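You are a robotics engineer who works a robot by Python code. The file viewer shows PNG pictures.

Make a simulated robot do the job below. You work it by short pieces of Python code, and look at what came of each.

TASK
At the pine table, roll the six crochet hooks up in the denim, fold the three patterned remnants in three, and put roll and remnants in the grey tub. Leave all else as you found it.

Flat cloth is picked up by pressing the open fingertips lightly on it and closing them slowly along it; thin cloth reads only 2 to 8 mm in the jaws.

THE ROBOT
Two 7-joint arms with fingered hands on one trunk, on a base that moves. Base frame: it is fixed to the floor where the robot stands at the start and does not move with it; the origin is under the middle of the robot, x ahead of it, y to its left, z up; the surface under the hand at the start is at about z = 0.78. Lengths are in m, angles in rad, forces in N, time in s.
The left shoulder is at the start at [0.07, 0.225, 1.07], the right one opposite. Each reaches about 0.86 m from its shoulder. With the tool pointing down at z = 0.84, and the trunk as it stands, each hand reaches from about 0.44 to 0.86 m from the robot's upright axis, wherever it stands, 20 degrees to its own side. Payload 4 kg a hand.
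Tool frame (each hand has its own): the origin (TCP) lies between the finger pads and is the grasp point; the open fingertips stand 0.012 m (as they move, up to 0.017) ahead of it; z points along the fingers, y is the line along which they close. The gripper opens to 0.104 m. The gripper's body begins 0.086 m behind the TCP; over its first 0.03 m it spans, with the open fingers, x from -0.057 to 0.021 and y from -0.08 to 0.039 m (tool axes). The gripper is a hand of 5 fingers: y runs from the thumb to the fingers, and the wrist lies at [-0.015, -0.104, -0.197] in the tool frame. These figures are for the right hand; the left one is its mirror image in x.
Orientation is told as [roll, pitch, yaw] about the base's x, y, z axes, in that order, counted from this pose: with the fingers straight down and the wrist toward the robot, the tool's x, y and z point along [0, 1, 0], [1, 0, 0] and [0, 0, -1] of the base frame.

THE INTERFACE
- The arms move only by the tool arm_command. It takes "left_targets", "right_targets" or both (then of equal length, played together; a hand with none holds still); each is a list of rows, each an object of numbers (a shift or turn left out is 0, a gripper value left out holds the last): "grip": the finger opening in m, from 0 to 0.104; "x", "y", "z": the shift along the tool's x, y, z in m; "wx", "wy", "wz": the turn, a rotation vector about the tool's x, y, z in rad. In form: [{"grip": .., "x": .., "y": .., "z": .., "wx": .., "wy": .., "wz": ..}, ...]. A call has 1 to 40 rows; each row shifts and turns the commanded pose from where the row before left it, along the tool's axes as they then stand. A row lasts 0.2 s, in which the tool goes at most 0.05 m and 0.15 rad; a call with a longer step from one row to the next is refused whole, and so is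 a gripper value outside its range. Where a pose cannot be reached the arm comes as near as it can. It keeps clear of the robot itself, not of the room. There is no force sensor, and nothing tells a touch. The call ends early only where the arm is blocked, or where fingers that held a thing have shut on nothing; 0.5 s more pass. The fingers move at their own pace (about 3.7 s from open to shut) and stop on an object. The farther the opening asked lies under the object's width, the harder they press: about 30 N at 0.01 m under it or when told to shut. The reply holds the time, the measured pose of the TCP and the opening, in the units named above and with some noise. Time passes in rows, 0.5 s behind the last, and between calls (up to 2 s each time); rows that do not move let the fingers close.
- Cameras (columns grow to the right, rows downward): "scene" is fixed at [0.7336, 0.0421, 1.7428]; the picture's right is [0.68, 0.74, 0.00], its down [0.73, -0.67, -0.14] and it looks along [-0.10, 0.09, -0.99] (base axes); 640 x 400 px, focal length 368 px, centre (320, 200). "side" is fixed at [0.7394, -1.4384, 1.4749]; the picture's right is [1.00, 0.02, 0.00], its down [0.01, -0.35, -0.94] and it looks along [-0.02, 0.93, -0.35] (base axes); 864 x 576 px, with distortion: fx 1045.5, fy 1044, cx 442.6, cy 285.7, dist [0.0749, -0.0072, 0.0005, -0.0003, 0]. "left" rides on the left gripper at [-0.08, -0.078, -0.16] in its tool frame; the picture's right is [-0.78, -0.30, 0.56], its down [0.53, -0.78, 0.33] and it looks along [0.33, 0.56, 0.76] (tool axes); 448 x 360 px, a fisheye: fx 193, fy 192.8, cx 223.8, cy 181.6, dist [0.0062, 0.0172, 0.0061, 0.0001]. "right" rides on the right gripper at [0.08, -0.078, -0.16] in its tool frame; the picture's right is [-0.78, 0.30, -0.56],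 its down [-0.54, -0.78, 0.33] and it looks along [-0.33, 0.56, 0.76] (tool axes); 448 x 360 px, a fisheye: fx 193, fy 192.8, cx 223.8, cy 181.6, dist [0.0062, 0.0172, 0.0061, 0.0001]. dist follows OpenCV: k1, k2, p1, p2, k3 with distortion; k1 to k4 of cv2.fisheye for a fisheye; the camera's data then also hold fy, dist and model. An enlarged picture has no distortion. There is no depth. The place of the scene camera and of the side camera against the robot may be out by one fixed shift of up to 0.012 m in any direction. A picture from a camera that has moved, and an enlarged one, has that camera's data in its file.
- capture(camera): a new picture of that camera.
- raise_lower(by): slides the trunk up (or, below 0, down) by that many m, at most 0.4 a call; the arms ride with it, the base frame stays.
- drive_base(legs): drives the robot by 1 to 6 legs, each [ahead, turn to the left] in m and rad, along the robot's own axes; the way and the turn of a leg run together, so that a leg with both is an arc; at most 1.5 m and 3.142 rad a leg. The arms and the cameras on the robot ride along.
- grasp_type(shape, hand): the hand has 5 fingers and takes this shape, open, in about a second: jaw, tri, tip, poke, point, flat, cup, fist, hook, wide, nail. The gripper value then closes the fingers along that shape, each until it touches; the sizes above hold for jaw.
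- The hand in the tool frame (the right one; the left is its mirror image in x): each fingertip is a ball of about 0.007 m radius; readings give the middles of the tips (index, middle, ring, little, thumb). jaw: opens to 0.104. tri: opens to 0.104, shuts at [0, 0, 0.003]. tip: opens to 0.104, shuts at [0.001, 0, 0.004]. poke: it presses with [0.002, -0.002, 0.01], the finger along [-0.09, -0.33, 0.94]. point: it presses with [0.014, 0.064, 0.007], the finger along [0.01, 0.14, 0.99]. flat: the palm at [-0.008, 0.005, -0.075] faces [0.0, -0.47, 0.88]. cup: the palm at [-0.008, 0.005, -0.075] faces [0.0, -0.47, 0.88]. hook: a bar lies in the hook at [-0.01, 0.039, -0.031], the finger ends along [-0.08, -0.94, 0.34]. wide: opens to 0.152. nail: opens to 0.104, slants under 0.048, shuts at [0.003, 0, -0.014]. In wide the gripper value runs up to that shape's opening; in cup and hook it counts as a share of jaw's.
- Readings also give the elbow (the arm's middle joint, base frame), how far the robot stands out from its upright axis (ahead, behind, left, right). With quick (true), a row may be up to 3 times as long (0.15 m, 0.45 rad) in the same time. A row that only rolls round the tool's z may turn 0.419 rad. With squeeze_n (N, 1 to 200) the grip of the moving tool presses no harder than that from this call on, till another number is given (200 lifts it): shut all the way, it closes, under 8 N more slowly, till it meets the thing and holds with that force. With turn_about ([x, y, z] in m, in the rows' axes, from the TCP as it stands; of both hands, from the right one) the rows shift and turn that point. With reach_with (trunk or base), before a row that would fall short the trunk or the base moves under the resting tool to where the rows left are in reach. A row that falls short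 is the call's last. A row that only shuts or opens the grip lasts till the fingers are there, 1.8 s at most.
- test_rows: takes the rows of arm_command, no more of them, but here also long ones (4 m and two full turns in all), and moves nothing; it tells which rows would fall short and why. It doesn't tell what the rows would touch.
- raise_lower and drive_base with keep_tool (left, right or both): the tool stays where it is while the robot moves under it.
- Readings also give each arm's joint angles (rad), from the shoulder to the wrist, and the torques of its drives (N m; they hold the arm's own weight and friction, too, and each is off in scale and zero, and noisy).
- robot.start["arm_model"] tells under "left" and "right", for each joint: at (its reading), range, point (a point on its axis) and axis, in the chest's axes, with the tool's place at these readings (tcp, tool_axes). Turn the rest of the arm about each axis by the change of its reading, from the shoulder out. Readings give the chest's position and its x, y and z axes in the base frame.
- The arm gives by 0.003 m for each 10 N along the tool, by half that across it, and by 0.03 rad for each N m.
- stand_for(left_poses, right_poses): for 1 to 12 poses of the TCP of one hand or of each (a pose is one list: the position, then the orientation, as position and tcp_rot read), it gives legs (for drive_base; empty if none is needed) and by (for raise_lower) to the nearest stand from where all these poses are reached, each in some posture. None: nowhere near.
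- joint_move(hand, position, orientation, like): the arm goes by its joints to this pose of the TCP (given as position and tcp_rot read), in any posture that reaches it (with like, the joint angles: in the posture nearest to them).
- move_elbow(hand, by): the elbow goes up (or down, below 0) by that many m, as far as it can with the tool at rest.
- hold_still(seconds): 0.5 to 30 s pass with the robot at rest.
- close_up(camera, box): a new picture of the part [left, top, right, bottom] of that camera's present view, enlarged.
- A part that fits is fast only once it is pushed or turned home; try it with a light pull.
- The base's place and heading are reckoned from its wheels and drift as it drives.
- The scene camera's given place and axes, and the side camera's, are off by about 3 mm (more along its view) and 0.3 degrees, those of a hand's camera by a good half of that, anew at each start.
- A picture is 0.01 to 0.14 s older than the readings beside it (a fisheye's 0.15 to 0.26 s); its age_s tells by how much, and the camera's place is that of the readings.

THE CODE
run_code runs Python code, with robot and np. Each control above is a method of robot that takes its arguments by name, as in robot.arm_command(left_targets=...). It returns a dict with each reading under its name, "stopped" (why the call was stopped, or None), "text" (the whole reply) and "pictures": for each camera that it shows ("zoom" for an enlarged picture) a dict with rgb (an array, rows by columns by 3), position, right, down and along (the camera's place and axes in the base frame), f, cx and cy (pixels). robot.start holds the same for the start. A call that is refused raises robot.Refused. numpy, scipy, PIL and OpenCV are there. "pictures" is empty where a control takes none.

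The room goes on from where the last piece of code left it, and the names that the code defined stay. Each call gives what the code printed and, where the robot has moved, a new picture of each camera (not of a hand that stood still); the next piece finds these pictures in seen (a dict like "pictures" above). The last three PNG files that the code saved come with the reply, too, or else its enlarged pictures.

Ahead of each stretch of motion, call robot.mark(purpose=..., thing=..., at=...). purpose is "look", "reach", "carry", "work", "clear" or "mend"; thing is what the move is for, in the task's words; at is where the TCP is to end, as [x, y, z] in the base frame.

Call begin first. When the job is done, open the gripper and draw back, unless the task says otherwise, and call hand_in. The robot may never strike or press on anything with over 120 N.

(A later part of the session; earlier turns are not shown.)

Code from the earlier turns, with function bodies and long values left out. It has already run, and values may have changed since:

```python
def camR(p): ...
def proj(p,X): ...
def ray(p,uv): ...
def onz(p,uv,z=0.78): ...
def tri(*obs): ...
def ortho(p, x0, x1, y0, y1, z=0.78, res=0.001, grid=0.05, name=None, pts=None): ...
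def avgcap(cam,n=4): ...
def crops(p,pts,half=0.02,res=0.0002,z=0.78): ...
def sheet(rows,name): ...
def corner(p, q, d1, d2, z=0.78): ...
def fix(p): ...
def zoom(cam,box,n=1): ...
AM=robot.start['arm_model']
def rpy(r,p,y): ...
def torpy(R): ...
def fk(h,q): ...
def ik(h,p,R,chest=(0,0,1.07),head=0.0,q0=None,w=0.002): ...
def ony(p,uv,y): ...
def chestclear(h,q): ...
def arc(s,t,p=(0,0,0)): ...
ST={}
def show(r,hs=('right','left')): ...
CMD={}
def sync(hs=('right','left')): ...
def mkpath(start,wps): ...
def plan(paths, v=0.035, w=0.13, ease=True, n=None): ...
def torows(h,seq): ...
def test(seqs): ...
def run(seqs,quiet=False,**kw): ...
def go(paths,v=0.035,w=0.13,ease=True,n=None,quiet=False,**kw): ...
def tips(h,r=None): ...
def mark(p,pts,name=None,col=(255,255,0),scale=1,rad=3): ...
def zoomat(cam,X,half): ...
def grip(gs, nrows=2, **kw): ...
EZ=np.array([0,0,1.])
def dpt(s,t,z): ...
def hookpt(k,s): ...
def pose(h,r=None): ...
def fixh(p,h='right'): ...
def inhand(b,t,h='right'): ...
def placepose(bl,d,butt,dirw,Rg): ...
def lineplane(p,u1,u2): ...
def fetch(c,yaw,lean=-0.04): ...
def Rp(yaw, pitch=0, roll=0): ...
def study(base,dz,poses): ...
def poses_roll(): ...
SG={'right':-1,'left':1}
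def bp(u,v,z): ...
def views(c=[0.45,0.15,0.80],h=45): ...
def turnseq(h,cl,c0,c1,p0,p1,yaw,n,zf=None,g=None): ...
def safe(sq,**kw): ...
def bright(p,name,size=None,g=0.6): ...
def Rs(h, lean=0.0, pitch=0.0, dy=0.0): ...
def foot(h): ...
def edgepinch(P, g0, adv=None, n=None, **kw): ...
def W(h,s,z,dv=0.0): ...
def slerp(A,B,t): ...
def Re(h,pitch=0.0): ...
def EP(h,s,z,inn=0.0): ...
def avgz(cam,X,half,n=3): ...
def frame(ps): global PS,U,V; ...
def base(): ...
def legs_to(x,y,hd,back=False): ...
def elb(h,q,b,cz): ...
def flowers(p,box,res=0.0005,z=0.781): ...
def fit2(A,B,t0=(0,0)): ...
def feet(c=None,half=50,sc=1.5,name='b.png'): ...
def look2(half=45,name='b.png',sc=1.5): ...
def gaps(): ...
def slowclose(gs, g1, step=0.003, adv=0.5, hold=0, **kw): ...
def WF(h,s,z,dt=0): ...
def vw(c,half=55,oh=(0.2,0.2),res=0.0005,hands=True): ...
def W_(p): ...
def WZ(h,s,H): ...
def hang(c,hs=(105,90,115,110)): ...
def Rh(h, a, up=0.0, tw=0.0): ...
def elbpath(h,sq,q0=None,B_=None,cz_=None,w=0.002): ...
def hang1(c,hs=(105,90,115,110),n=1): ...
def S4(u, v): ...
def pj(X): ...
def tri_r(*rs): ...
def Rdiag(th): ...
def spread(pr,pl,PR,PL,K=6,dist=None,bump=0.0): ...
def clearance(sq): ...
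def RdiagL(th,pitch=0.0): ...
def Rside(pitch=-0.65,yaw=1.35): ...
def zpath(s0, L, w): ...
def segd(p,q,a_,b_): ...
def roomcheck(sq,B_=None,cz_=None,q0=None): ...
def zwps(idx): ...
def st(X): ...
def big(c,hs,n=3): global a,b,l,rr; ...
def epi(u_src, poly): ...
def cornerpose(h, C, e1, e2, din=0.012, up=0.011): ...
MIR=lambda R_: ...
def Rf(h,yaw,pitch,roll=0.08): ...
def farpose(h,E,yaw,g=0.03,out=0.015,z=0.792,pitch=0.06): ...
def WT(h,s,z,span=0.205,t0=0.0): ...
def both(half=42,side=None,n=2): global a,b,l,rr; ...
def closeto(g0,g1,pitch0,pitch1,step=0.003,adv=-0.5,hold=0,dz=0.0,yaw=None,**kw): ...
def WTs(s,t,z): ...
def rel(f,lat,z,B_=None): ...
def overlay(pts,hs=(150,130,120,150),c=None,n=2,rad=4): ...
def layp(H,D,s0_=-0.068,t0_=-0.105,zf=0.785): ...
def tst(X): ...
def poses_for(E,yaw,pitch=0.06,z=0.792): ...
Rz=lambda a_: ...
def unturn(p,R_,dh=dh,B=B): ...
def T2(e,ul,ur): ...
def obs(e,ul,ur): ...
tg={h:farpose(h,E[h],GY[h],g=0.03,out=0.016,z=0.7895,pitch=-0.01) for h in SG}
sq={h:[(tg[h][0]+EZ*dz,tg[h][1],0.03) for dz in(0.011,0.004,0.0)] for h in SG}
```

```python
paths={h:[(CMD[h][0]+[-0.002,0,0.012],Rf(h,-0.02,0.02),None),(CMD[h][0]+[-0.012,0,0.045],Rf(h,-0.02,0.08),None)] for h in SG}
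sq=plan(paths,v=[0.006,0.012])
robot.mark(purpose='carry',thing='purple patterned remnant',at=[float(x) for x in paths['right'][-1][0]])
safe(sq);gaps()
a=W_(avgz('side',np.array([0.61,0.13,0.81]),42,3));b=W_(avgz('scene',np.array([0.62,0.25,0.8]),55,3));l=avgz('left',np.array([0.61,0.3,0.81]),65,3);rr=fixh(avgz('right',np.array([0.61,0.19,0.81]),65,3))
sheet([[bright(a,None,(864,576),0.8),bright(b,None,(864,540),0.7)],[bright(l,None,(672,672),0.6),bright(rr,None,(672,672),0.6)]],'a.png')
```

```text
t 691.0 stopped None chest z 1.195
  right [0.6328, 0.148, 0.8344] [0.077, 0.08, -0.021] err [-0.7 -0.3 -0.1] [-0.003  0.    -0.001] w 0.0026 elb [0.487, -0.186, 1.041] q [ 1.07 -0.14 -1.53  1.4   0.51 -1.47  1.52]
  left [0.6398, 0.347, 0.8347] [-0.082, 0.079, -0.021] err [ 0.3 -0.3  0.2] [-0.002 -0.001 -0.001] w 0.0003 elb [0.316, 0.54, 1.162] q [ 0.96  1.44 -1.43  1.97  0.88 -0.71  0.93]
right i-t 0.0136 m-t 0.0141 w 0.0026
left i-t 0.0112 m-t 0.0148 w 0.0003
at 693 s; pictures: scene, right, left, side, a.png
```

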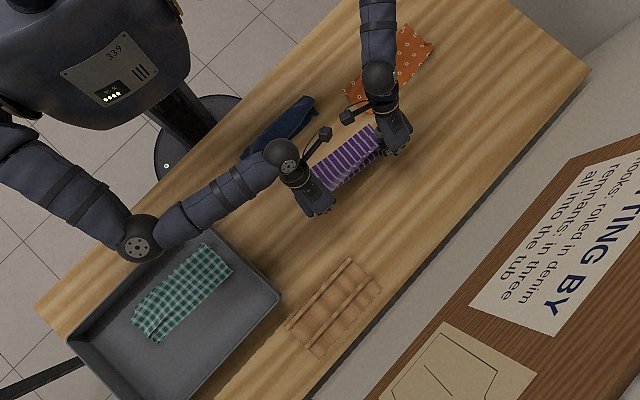

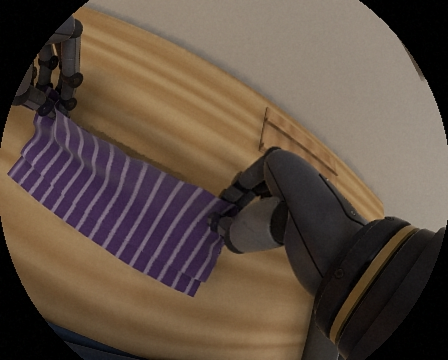

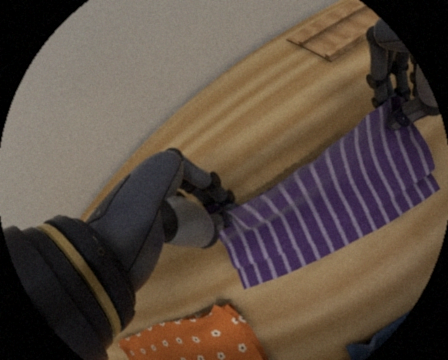

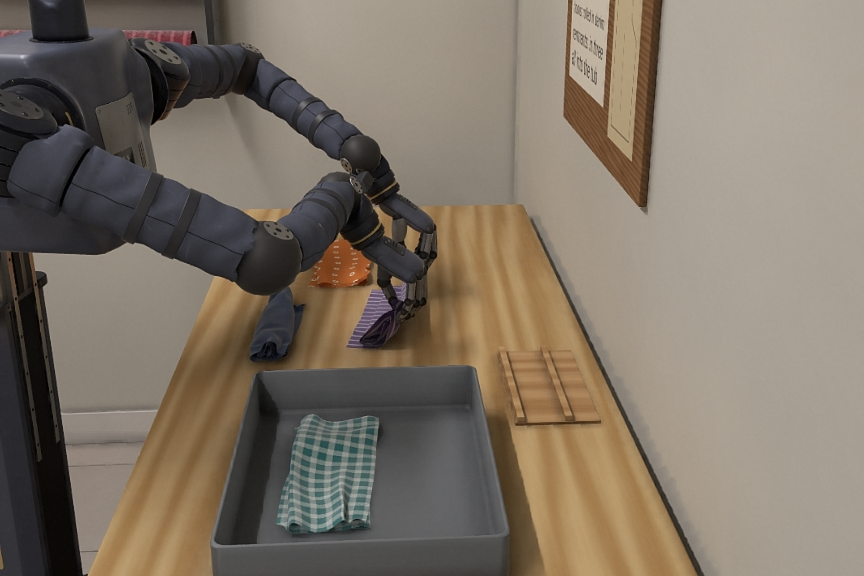

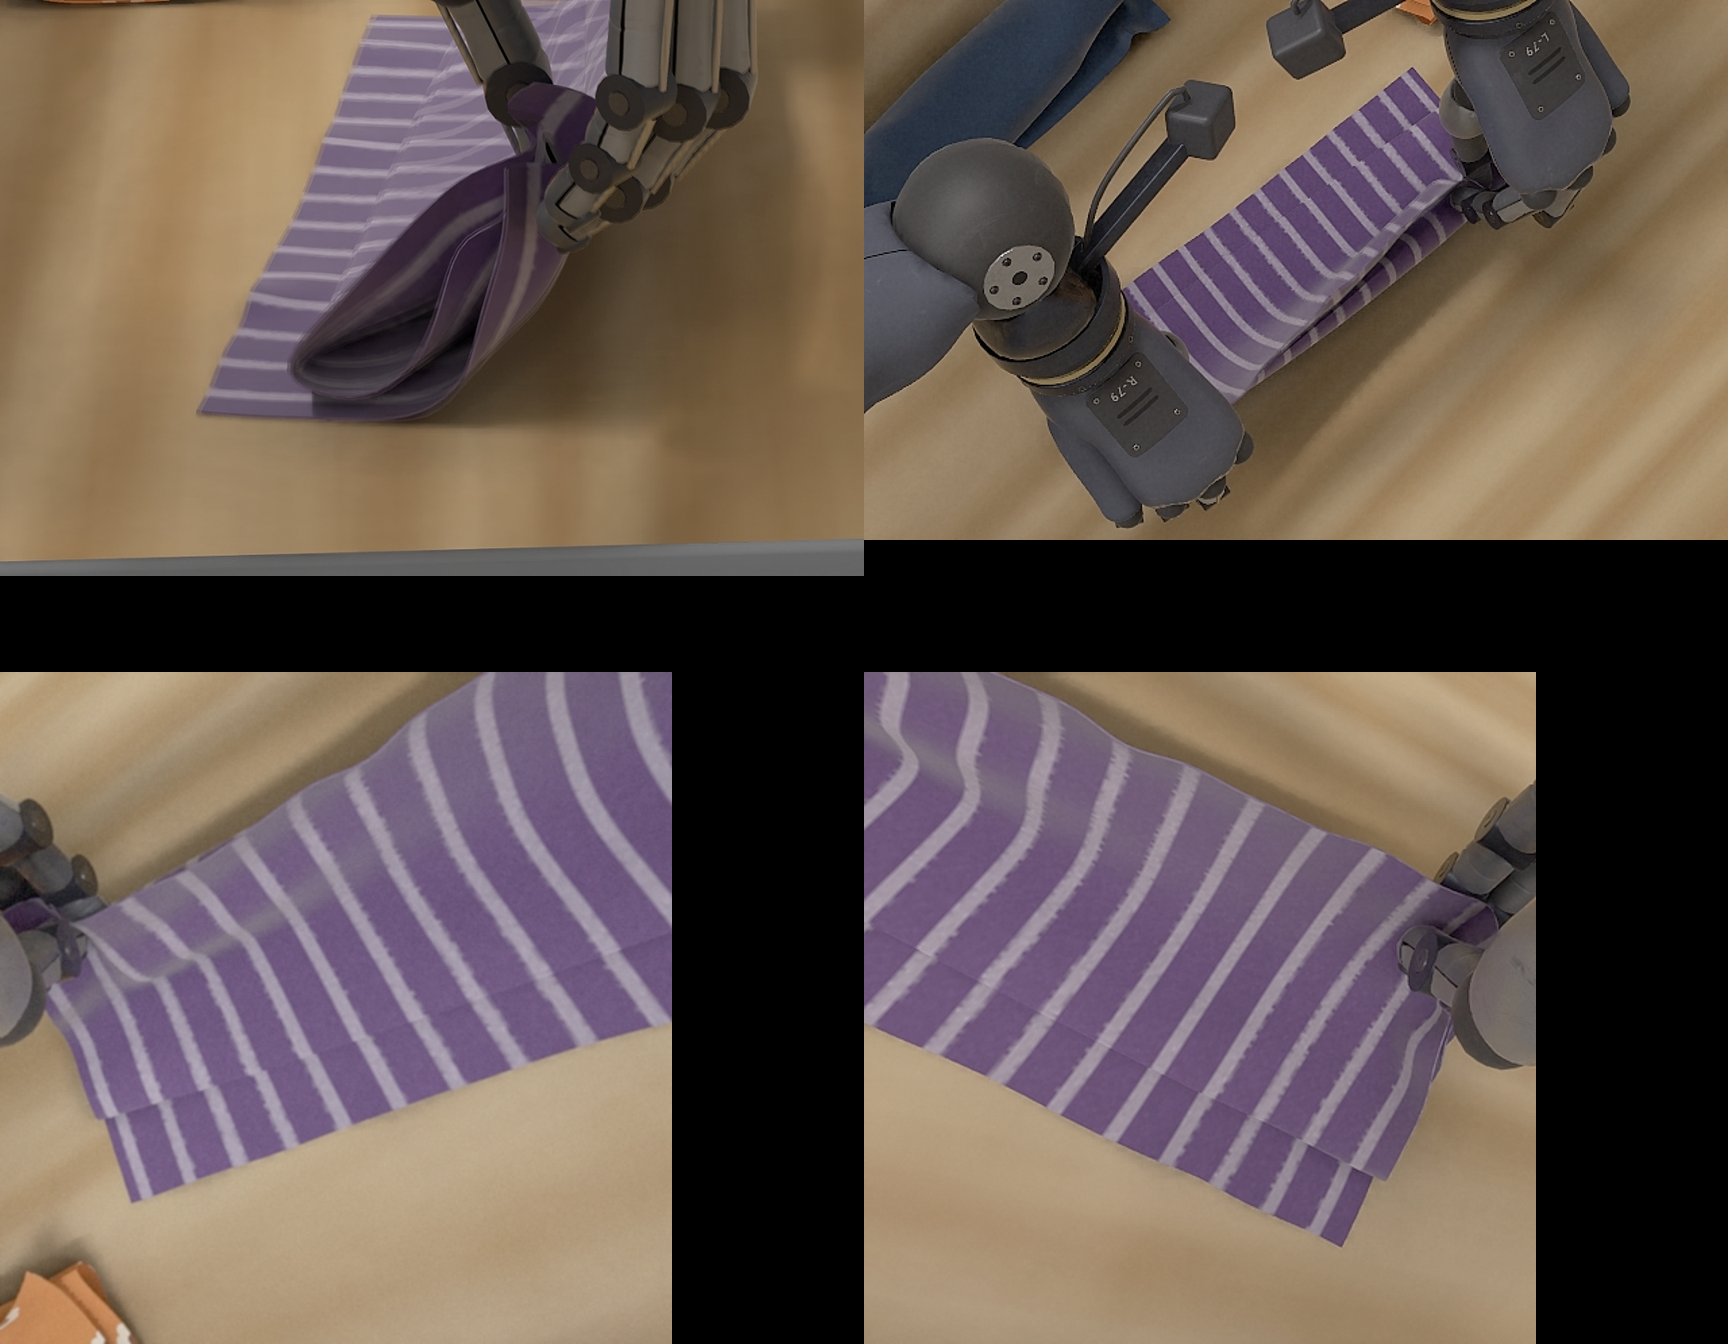

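```python
a=W_(avgz('side',np.array([0.645,0.3,0.805]),32,4));b=W_(avgz('scene',np.array([0.64,0.29,0.8]),36,6));l=avgz('left',np.array([0.64,0.33,0.81]),30,4);rr=fixh(avgz('right',np.array([0.63,0.33,0.81]),30,4))
sheet([[bright(a,None,(864,576),0.8),bright(b,None,(864,540),0.6)],[bright(l,None,(672,672),0.6),bright(rr,None,(672,672),0.6)]],'a.png')
```

```text
at 693 s; pictures: a.png
```

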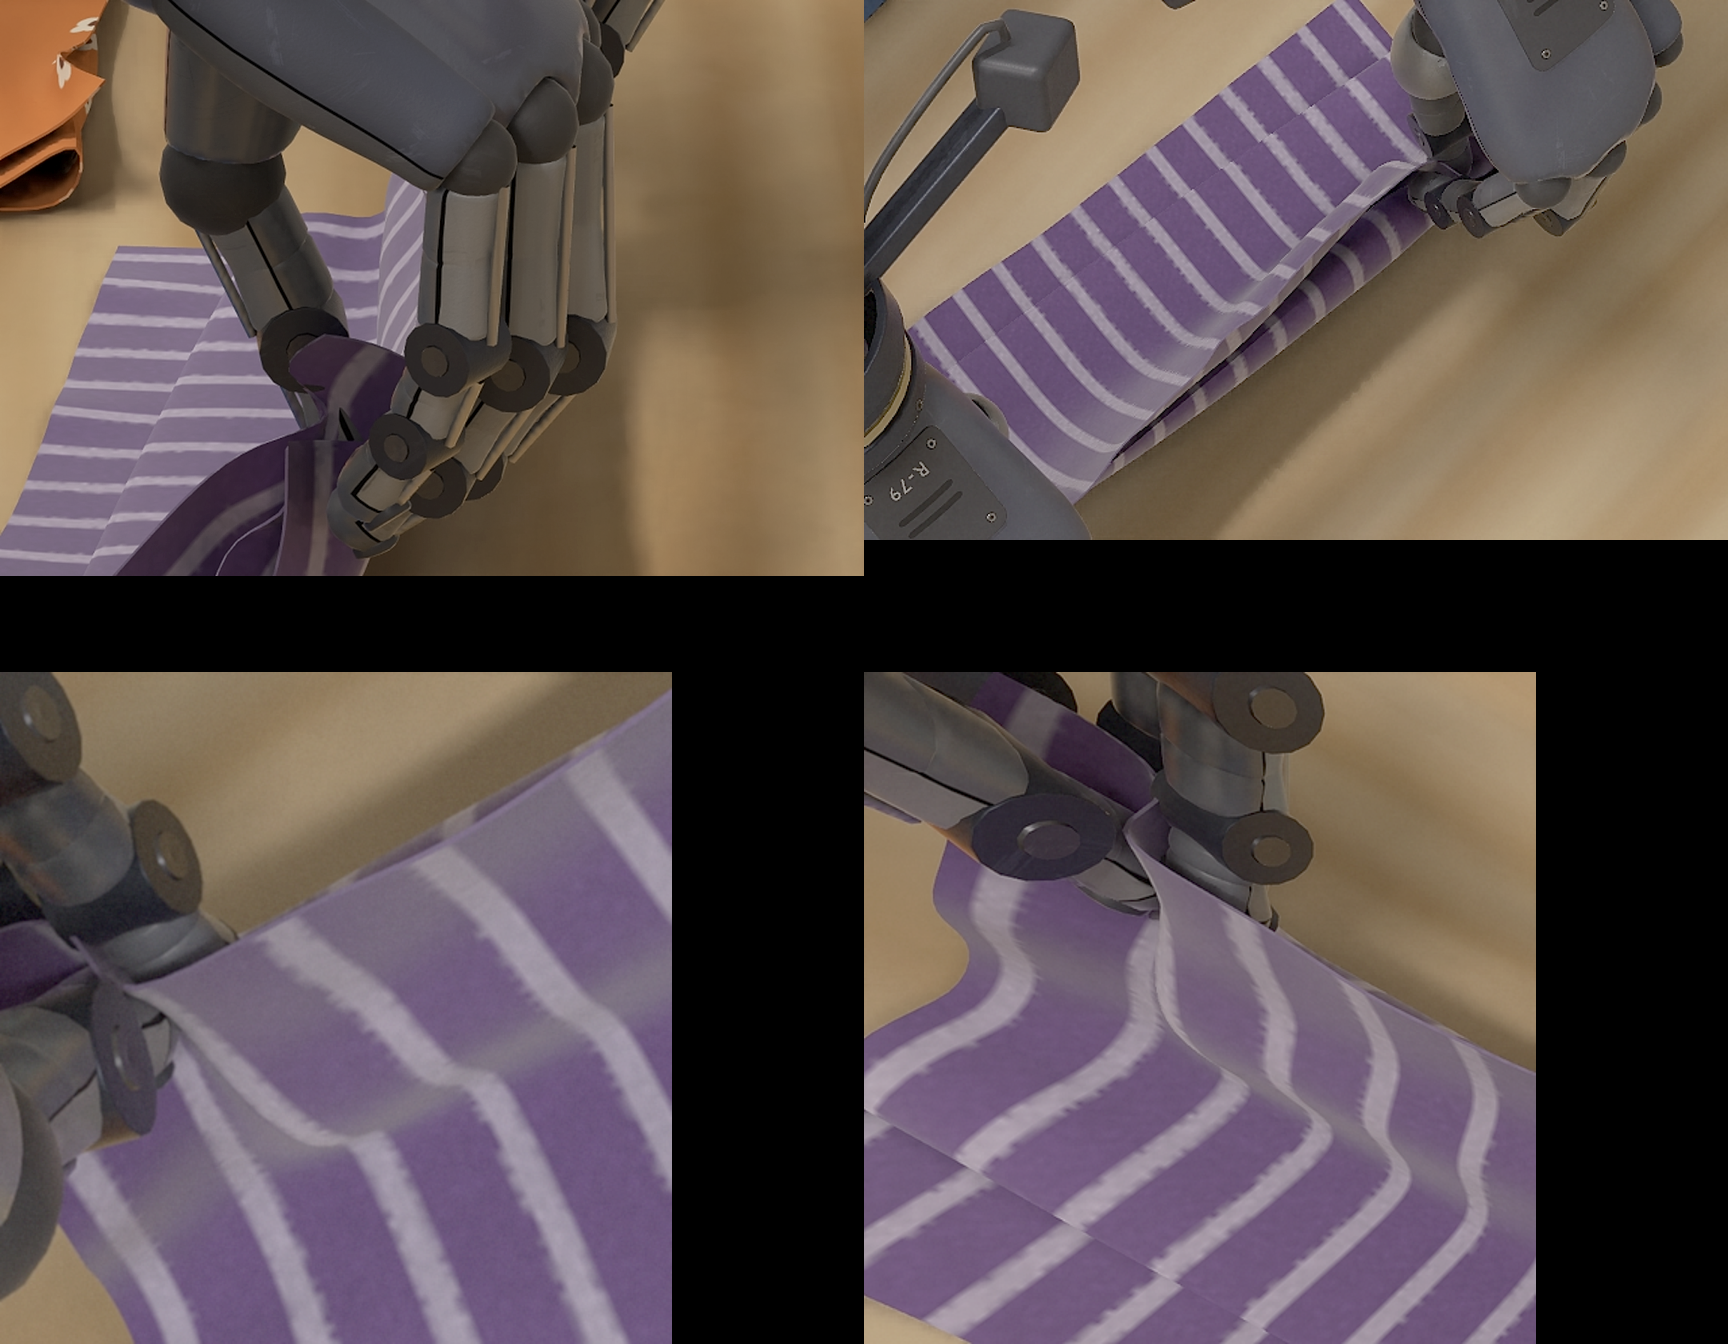

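```python
def plane_of(p1,p2):
    o,d1=ray(*p1);_,d2=ray(*p2);n=np.cross(d1,d2);return o,n/np.linalg.norm(n)
o,n=plane_of(S4(340,878),S4(600,737))
for uv in((1130,462),(1200,410),(1270,352),(1340,295),(1425,232)):
    q,d=ray(*S4(*uv));X=q+d*((o-q)@n)/(d@n);print(uv,X.round(3),onz(*S4(*uv),0.79).round(3))
```

```text
(1130, 462) [0.643 0.199 0.825] [0.64  0.204 0.79 ]
(1200, 410) [0.645 0.229 0.821] [0.643 0.235 0.79 ]
(1270, 352) [0.647 0.261 0.82 ] [0.644 0.267 0.79 ]
(1340, 295) [0.648 0.292 0.819] [0.646 0.3   0.79 ]
(1425, 232) [0.652 0.331 0.814] [0.65  0.338 0.79 ]
at 693 s; pictures: none, as the robot has not moved
```

```python
pl=CMD['left'][0];pr,Rr=CMD['right']
seq={'left':[(pl+[0.000,0,-0.001],Rf('left',-0.02,0.16),0.016),(pl+[0.002,0,-0.002],Rf('left',-0.02,0.26),0.034),(pl+[0.005,0,-0.002],Rf('left',-0.02,0.36),0.034),(pl+[0.008,0,-0.002],Rf('left',-0.02,0.44),0.034),(pl+[0.009,0,-0.002],Rf('left',-0.02,0.5),0.034),(pl+[0.009,0,-0.002],Rf('left',-0.02,0.5),0.034)],
     'right':[(pr+np.array([-0.002,0,0.012])*u,Rf('right',-0.02,0.08+0.3*u),None) for u in(0.15,0.4,0.65,0.85,1,1)]}
print(clearance(seq));roomcheck(seq)
robot.mark(purpose='mend',thing='purple patterned remnant',at=[0.634,0.347,0.806])
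safe(seq)
def look2(cl,cs=None,hl=35,hr=35):
    global a,b,l,rr
    a=W_(avgz('side',np.array([0.62,0.2,0.81]) if cs is None else cs,42,3));b=W_(avgz('scene',cl-[0,0.04,0],36,5));l=avgz('left',cl,hl,3);rr=fixh(avgz('right',cl,hr,3))
    sheet([[bright(a,None,(864,576),0.8),bright(b,None,(864,540),0.6)],[bright(l,None,(672,672),0.6),bright(rr,None,(672,672),0.6)]],'a.png')
look2(np.array([0.635,0.33,0.81]))
```

```text
[0.066 0.067 0.07  0.073 0.075 0.075]
left rim dist forearm/hand/cam [0.518 0.473 0.413] min z elbow/wrist/cam [1.137 1.043 1.01 ] ikerr 0.0 q end [ 1.1   1.21 -1.4   1.64  1.37 -1.15  0.56] elb [0.38 0.51 1.14]
right rim dist forearm/hand/cam [0.193 0.243 0.298] min z elbow/wrist/cam [1.043 1.043 1.011] ikerr 0.0 q end [ 1.1  -0.2  -1.38  1.2   0.8  -1.5   1.3 ] elb [ 0.49 -0.17  1.05]
t 694.5 stopped None chest z 1.195
  left [0.6489, 0.3471, 0.832] [-0.082, 0.501, -0.019] err [ 0.4 -0.2 -0.5] [-0.002  0.001  0.002] w 0.0351 elb [0.383, 0.511, 1.137] q [ 1.09  1.21 -1.4   1.64  1.37 -1.15  0.56]
  right [0.6315, 0.1485, 0.8467] [0.078, 0.379, -0.024] err [-0.   0.2  0.2] [-0.002 -0.001 -0.003] w 0.0023 elb [0.501, -0.174, 1.074] q [ 1.18 -0.18 -1.48  1.2   0.91 -1.44  1.36]
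at 695 s; pictures: scene, right, left, side, a.png
```

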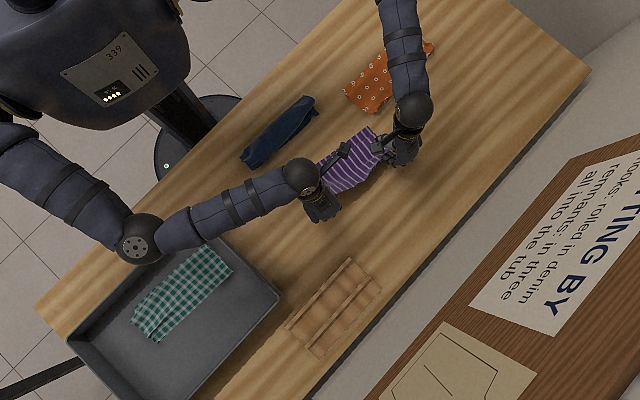

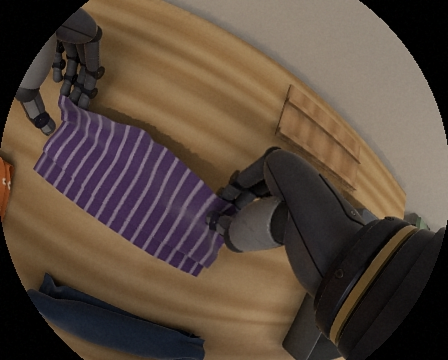

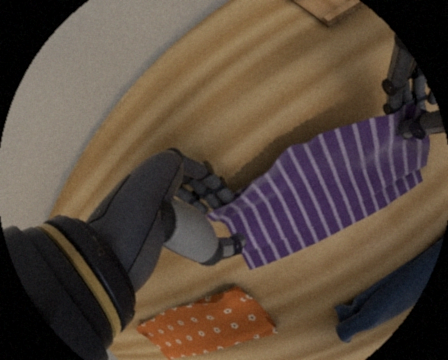

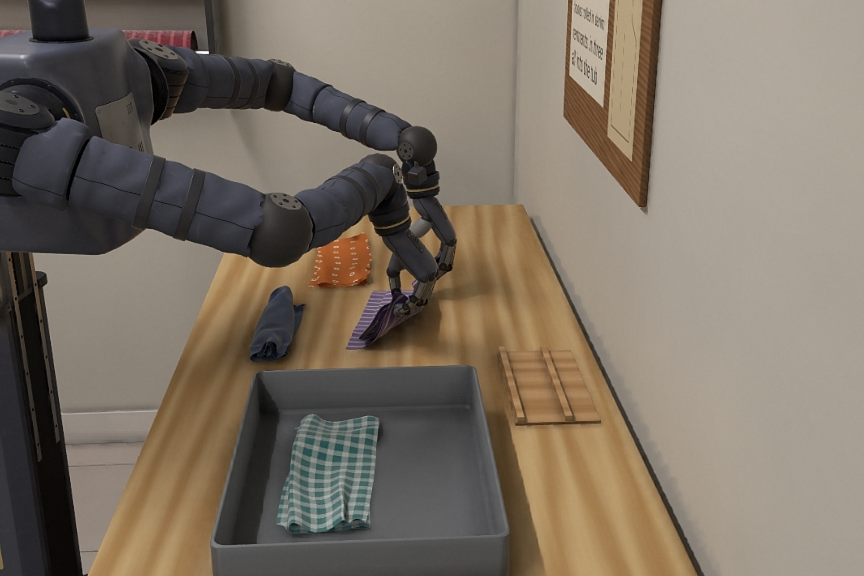

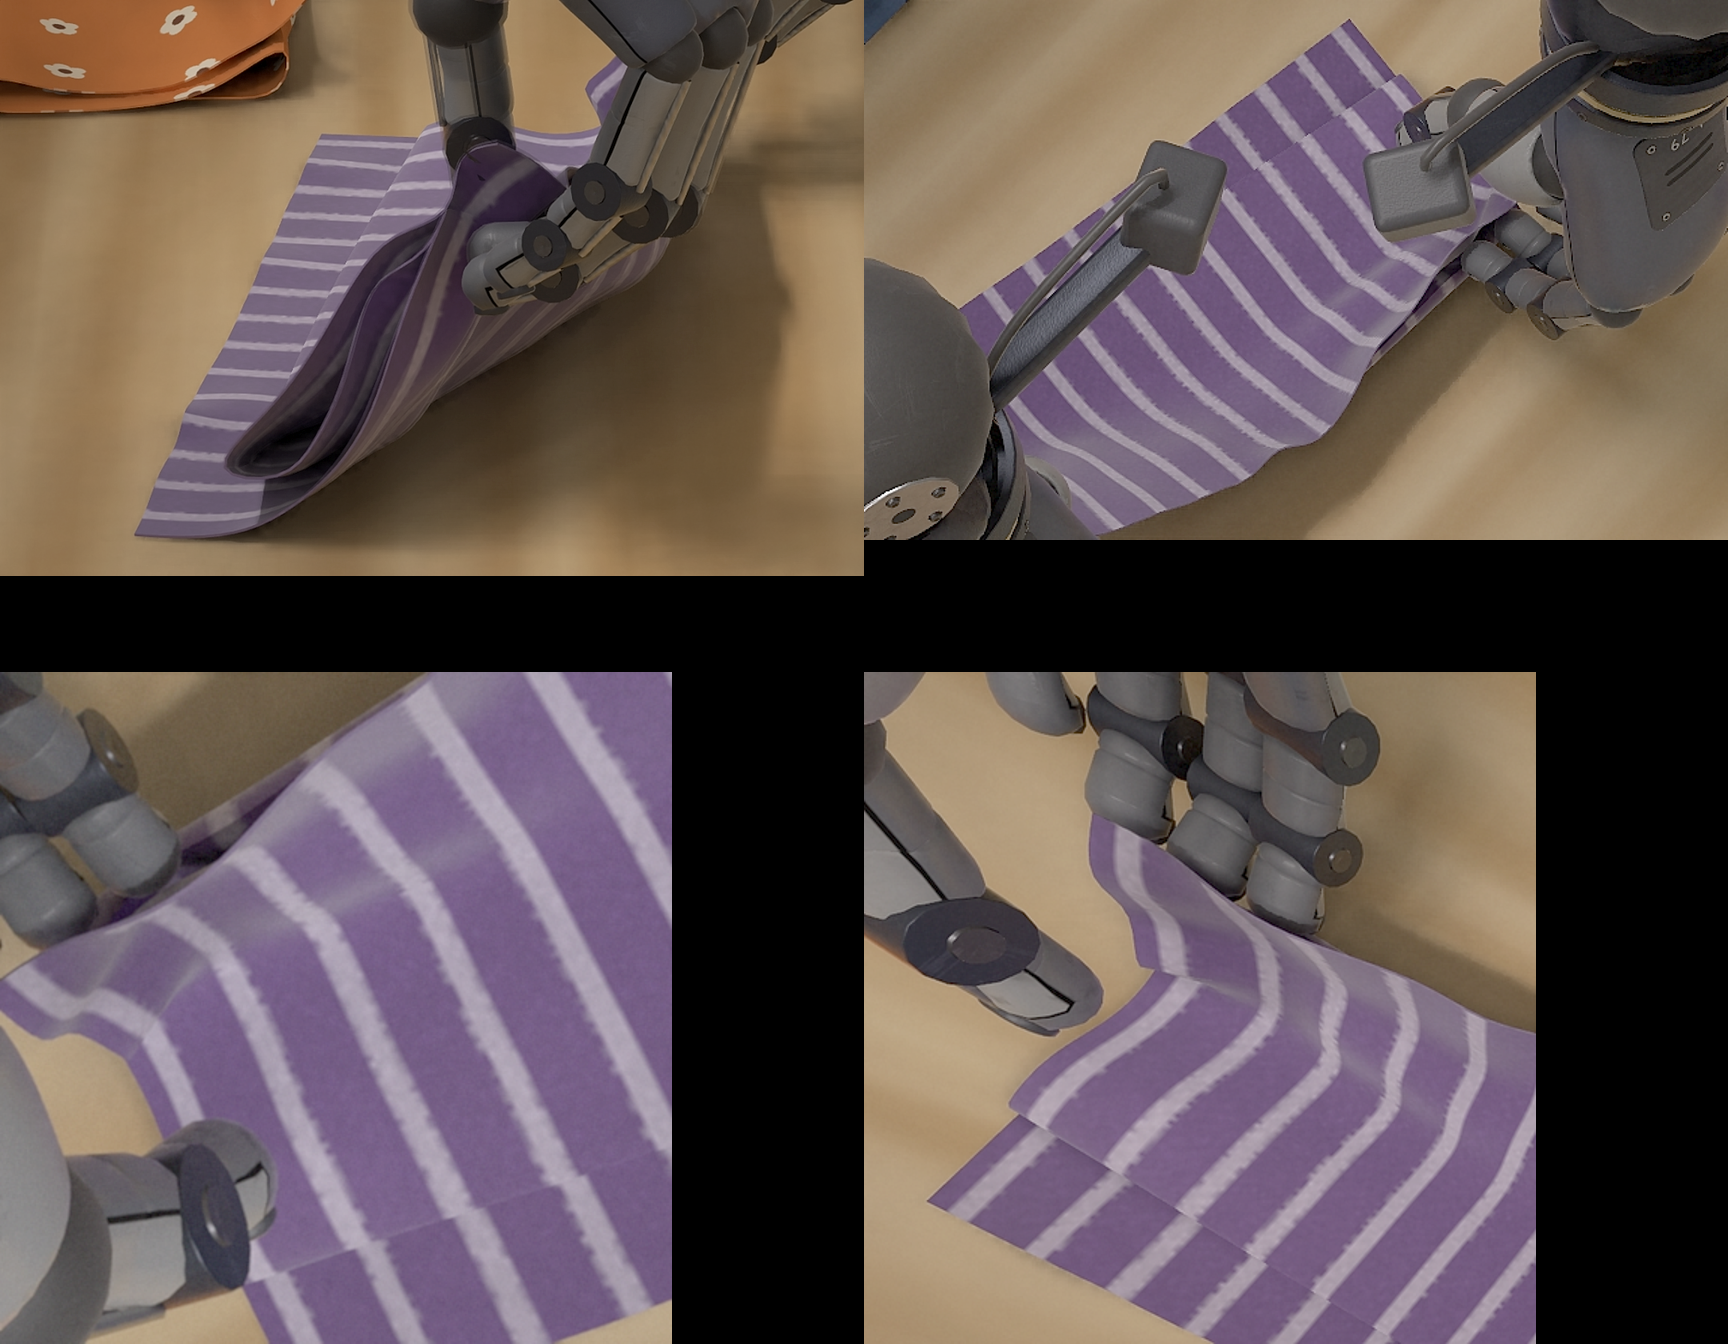

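```python
o,n=plane_of(S4(190,825),S4(400,690))
for uv in((1385,353),(1420,318),(1462,278)):
    q,d=ray(*S4(*uv));X=q+d*((o-q)@n)/(d@n);print('fold',uv,X.round(3),pj(X))
for ul,ur in(((160,908),(1228,893)),((235,852),(1310,938)),((320,765),(1395,972)),((415,692),(1477,1015)),((245,1283),(1009,1105))):
    X,e_=tri(S4(*ul),S4(*ur));print('top',X.round(3),e_,pj(X))
print(tips('left').round(3),[pj(t) for t in tips('left')[[0,4]]])
for uv in((660,262),(620,290),(560,325),(500,358)):
    q,d=ray(a,uv);print(uv,[(q+d*(y-q[1])/d[1]).round(3) for y in(0.25,0.3,0.37)])
```

```text
fold (1385, 353) [0.667 0.294 0.81 ] [(676, 153), (1385, 353), (412, 682), (1494, 1038)]
fold (1420, 318) [0.667 0.31  0.814] [(676, 115), (1420, 318), (315, 744), (1427, 998)]
fold (1462, 278) [0.666 0.331 0.814] [(677, 88), (1462, 278), (201, 817), (1342, 952)]
top [0.658 0.332 0.85 ] [0.0001, 0.0001] [(644, -44), (1466, 230), (160, 908), (1228, 892)]
top [0.66  0.322 0.842] [0.0004, 0.0004] [(649, -1), (1443, 260), (235, 848), (1308, 938)]
top [0.663 0.307 0.839] [0.0001, 0.0001] [(662, 28), (1418, 299), (319, 763), (1394, 972)]
top [0.666 0.292 0.831] [0.0006, 0.0006] [(668, 78), (1387, 338), (414, 687), (1474, 1015)]
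top [0.598 0.368 0.801] [0.001, 0.001] [(429, 81), (1399, 78), (244, 1289), (1015, 1103)]
[[0.669 0.34  0.818]
 [0.668 0.357 0.816]
 [0.669 0.375 0.817]
 [0.677 0.388 0.827]
 [0.626 0.347 0.841]] [[(689, 60), (1489, 262), (132, 836), (1300, 910)], [(525, -33), (1428, 139), (209, 1165), (1063, 991)]]
(660, 262) [array([0.665, 0.25 , 0.797]), array([0.663, 0.3  , 0.777]), array([0.66 , 0.37 , 0.748])]
(620, 290) [array([0.655, 0.25 , 0.789]), array([0.652, 0.3  , 0.769]), array([0.649, 0.37 , 0.74 ])]
(560, 325) [array([0.639, 0.25 , 0.779]), array([0.636, 0.3  , 0.759]), array([0.633, 0.37 , 0.73 ])]
(500, 358) [array([0.624, 0.25 , 0.77 ]), array([0.621, 0.3  , 0.749]), array([0.616, 0.37 , 0.72 ])]
at 695 s; pictures: none, as the robot has not moved
```

```python
Rl=Rf('left',-0.02,0.5);y=0.3465
seq={'left':[(np.array([0.654,y,0.831]),Rl,0.044),(np.array([0.659,y,0.825]),Rl,0.044),(np.array([0.660,y,0.815]),Rl,0.044),(np.array([0.657,y,0.8075]),Rl,0.044),(np.array([0.651,y,0.8065]),Rl,0.044),(np.array([0.644,y,0.8065]),Rl,0.044),(np.array([0.640,y,0.8065]),Rl,0.044)]}
safe(seq);print(tips('left').round(3));look2(np.array([0.635,0.33,0.81]))
```

```text
t 696.9 stopped None chest z 1.1948
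  left [0.6406, 0.3464, 0.8058] [-0.08, 0.499, -0.017] err [ 0.6 -0.1 -0.7] [-0.    -0.001  0.003] w 0.0438 elb [0.383, 0.51, 1.133] q [ 1.08  1.21 -1.45  1.64  1.35 -1.08  0.58]
[[0.664 0.34  0.789]
 [0.664 0.357 0.788]
 [0.666 0.374 0.788]
 [0.673 0.39  0.799]
 [0.613 0.346 0.818]]
at 697 s; pictures: scene, left, side, a.png
```

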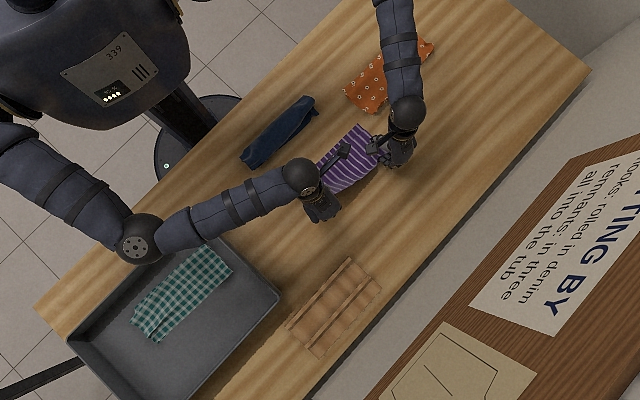

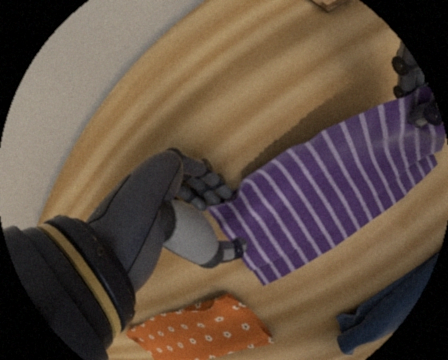

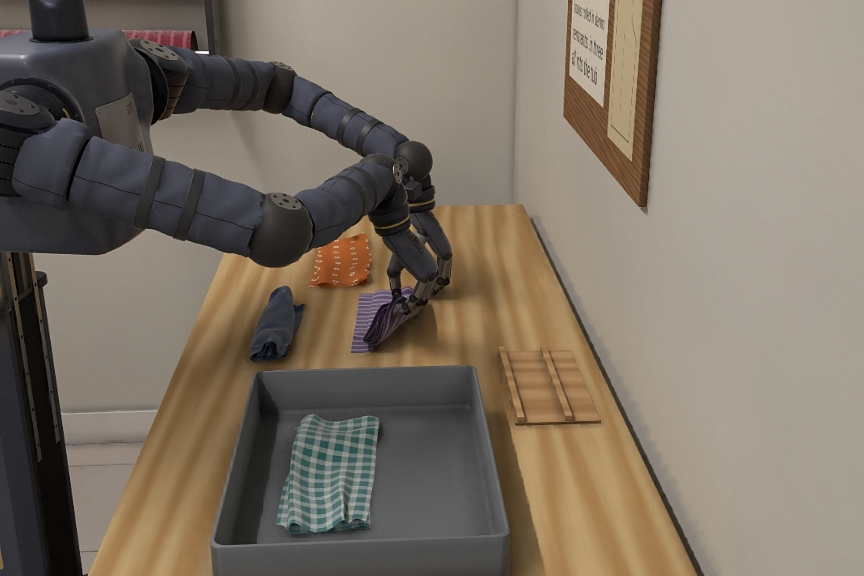

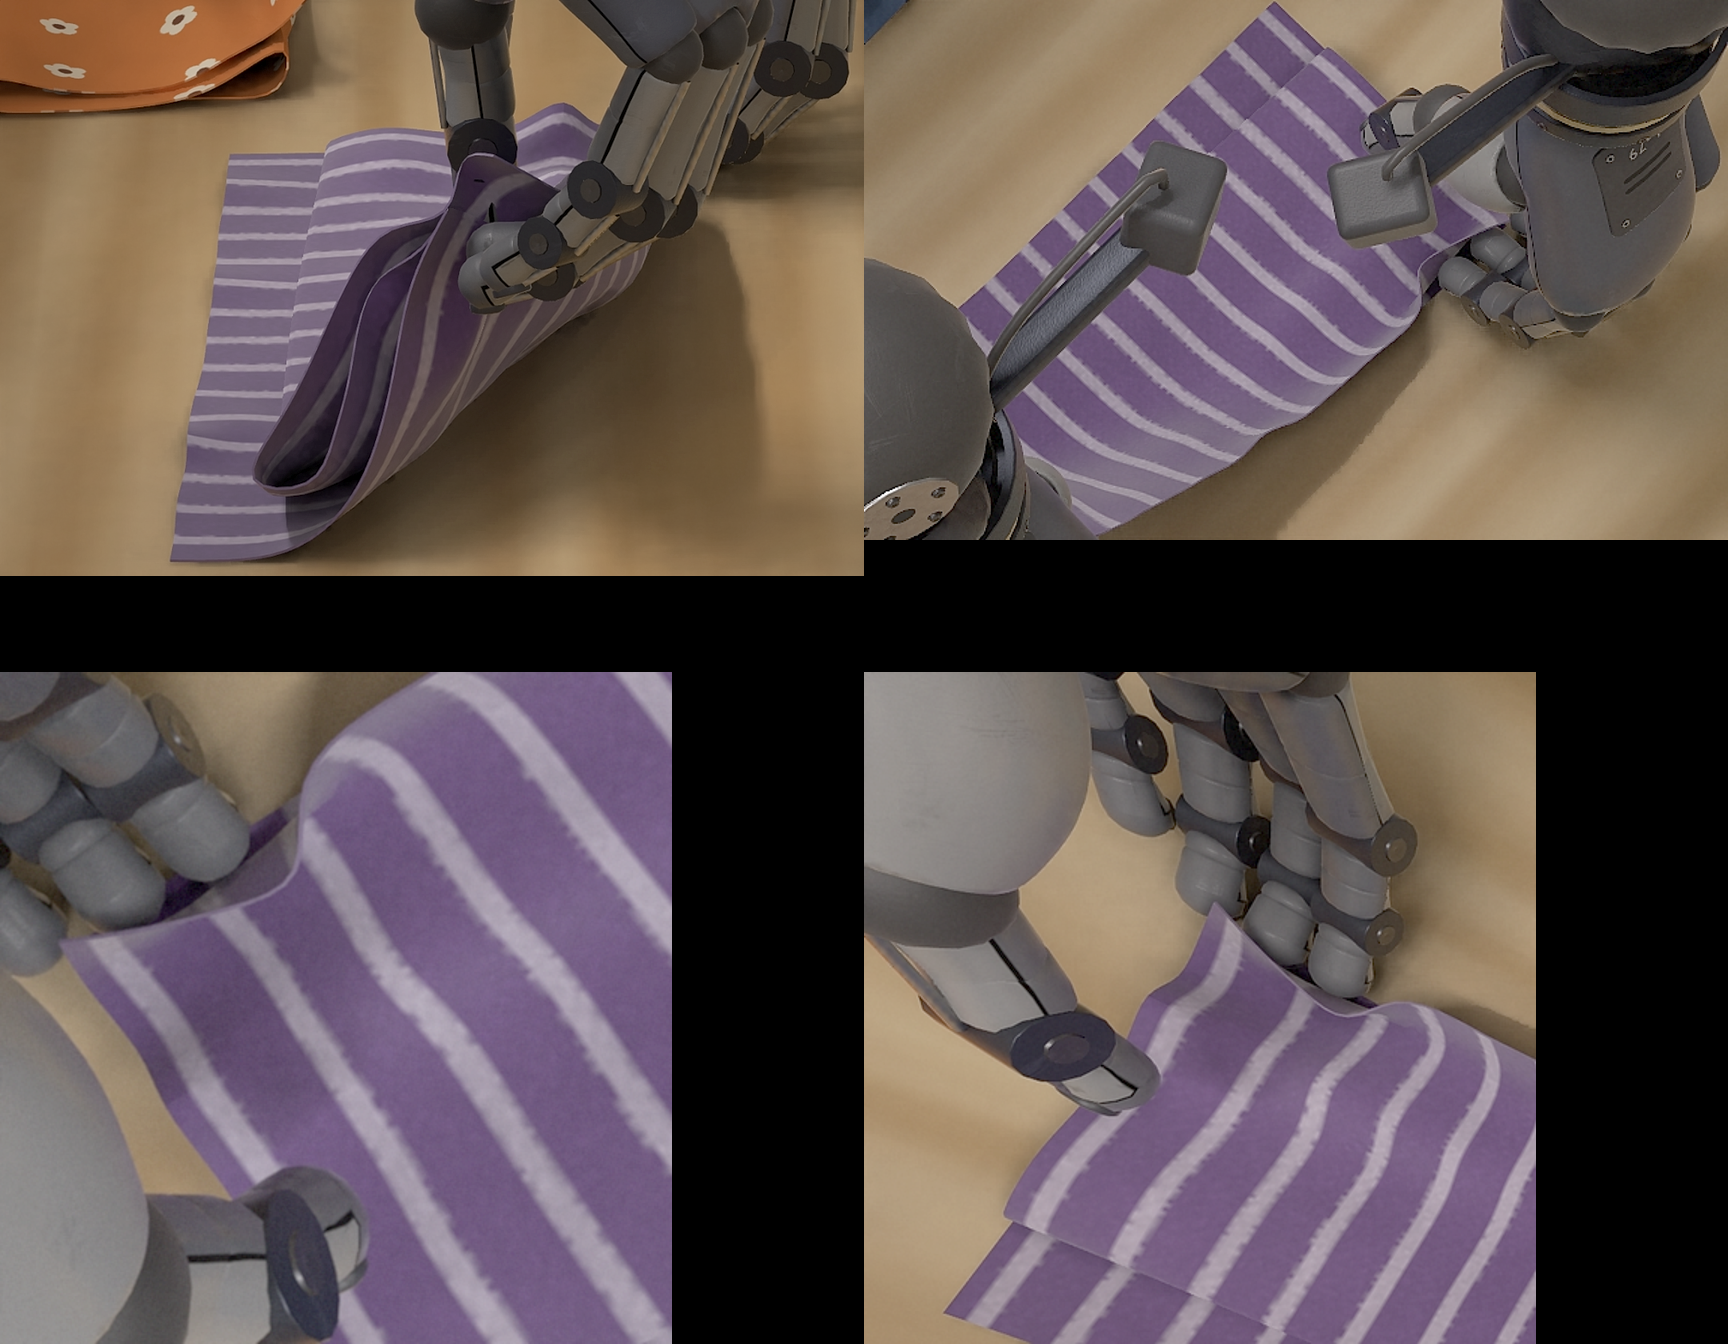

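```python
pl,Rl=CMD['left'];pr,Rr=CMD['right']
# check the right arm's reach for the lift and the lay first
B=base()
L=[('lift1',np.array([0.625,0.175,0.92]),Rf('right',0.0,0.3)),('lift2',np.array([0.615,0.22,1.02]),Rf('right',0.1,0.15)),('lift3',np.array([0.60,0.2,1.09]),Rf('right',0.3,0.0)),('carry',np.array([0.58,0.0,1.14]),Rf('right',0.6,0.0)),('over',WTs(-0.06,0.11,1.13),Rf('right',1.0,0.0)),('touch',WTs(-0.06,0.11,1.04),Rf('right',1.0,0.1)),('mid',WTs(-0.05,0.0,0.95),Rf('right',0.5,0.3)),('end',WTs(-0.01,-0.1,0.82),Rf('right',-0.05,0.55))]
study(B,0.125,{'right':L});print(np.array(AM['right']['range']).round(2))
```

```text
right lift1 [ 1.31 -0.24 -1.46  1.27  0.95 -1.53  1.42] err 0.0 0.0 clear 0.24 elbz 1.12
   right lift2 [ 1.49 -0.35 -1.38  1.28  0.96 -1.6   1.4 ] err 0.0 0.0 clear 0.23 elbz 1.18
   right lift3 [ 1.59 -0.23 -1.31  1.53  0.96 -1.6   1.31] err 0.0 0.0 clear 0.21 elbz 1.21
   right carry [ 1.51  0.37 -1.03  2.03  1.27 -1.61  0.89] err 0.0 0.0 clear 0.23 elbz 1.19
   right over [ 1.19  0.92 -0.62  2.07  1.75 -1.59  0.04] err 0.0 0.0 clear 0.28 elbz 1.13
   right touch [ 1.03  0.94 -0.73  2.12  1.59 -1.51 -0.01] err 0.0 0.0 clear 0.28 elbz 1.1
   right mid [ 0.86  1.12 -0.8   2.    1.37 -1.44  0.19] err 0.0 0.0 clear 0.31 elbz 1.1
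   right end [ 0.81  0.96 -0.91  1.44  1.2  -1.41  0.35] err 0.0 0.0 clear 0.34 elbz 1.06
[[-1.15  2.97]
 [-0.4   2.57]
 [-2.57  2.57]
 [ 0.03  2.51]
 [-2.86  2.86]
 [-2.01  2.01]
 [-3.    3.  ]]
at 697 s; pictures: none, as the robot has not moved
```

```python
paths={'left':[(pl+[0.004,0,0.012],Rl,None),(pl+[0.012,0.03,0.06],Rf('left',-0.02,0.35),0.03),(np.array([0.62,0.47,0.93]),Rf('left',0.0,0.15),0.03)]}
sq=plan(paths,v=[0.008,0.025,0.04]);roomcheck(sq)
robot.mark(purpose='clear',thing='purple patterned remnant',at=[0.62,0.47,0.93])
safe(sq)
wp=[(np.array([0.622,0.165,0.91]),Rf('right',0.0,0.3),None),(np.array([0.61,0.195,1.0]),Rf('right',0.1,0.15),None),(np.array([0.60,0.20,1.075]),Rf('right',0.3,0.05),None)]
sq=plan({'right':wp},v=0.022);print(len(sq['right']));roomcheck(sq)
robot.mark(purpose='carry',thing='purple patterned remnant',at=[0.60,0.20,1.075])
safe(sq);gaps()
big(np.array([0.6,0.2,0.94]),(130,110,130,130))
```

```text
left rim dist forearm/hand/cam [0.509 0.469 0.404] min z elbow/wrist/cam [1.133 1.03  0.992] ikerr 0.0 q end [ 1.16  1.69 -1.38  1.84  1.5  -0.85  0.3 ] elb [0.25 0.55 1.21]
t 698.9 stopped None chest z 1.1947
  left [0.6204, 0.4703, 0.9294] [-0.082, 0.148, -0.002] err [ 0.4  0.3 -0.6] [-0.002 -0.002 -0.002] w 0.029 elb [0.247, 0.55, 1.209] q [ 1.11  1.7  -1.33  1.83  1.51 -0.84  0.29]
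12
right rim dist forearm/hand/cam [0.228 0.251 0.319] min z elbow/wrist/cam [1.078 1.076 1.04 ] ikerr 0.0 q end [ 1.54 -0.25 -1.29  1.49  0.95 -1.62  1.27] elb [ 0.52 -0.16  1.19]
t 701.7 stopped None chest z 1.1947
  right [0.6, 0.1998, 1.075] [0.079, 0.049, 0.298] err [ 0.  -0.2  0. ] [-0.001 -0.001 -0.002] w 0.0009 elb [0.515, -0.168, 1.266] q [ 1.79 -0.21 -1.52  1.5   1.22 -1.39  1.4 ]
right i-t 0.0146 m-t 0.0141 w 0.0009
left i-t 0.0452 m-t 0.0466 w 0.029
at 704 s; pictures: scene, right, left, side, a.png
```

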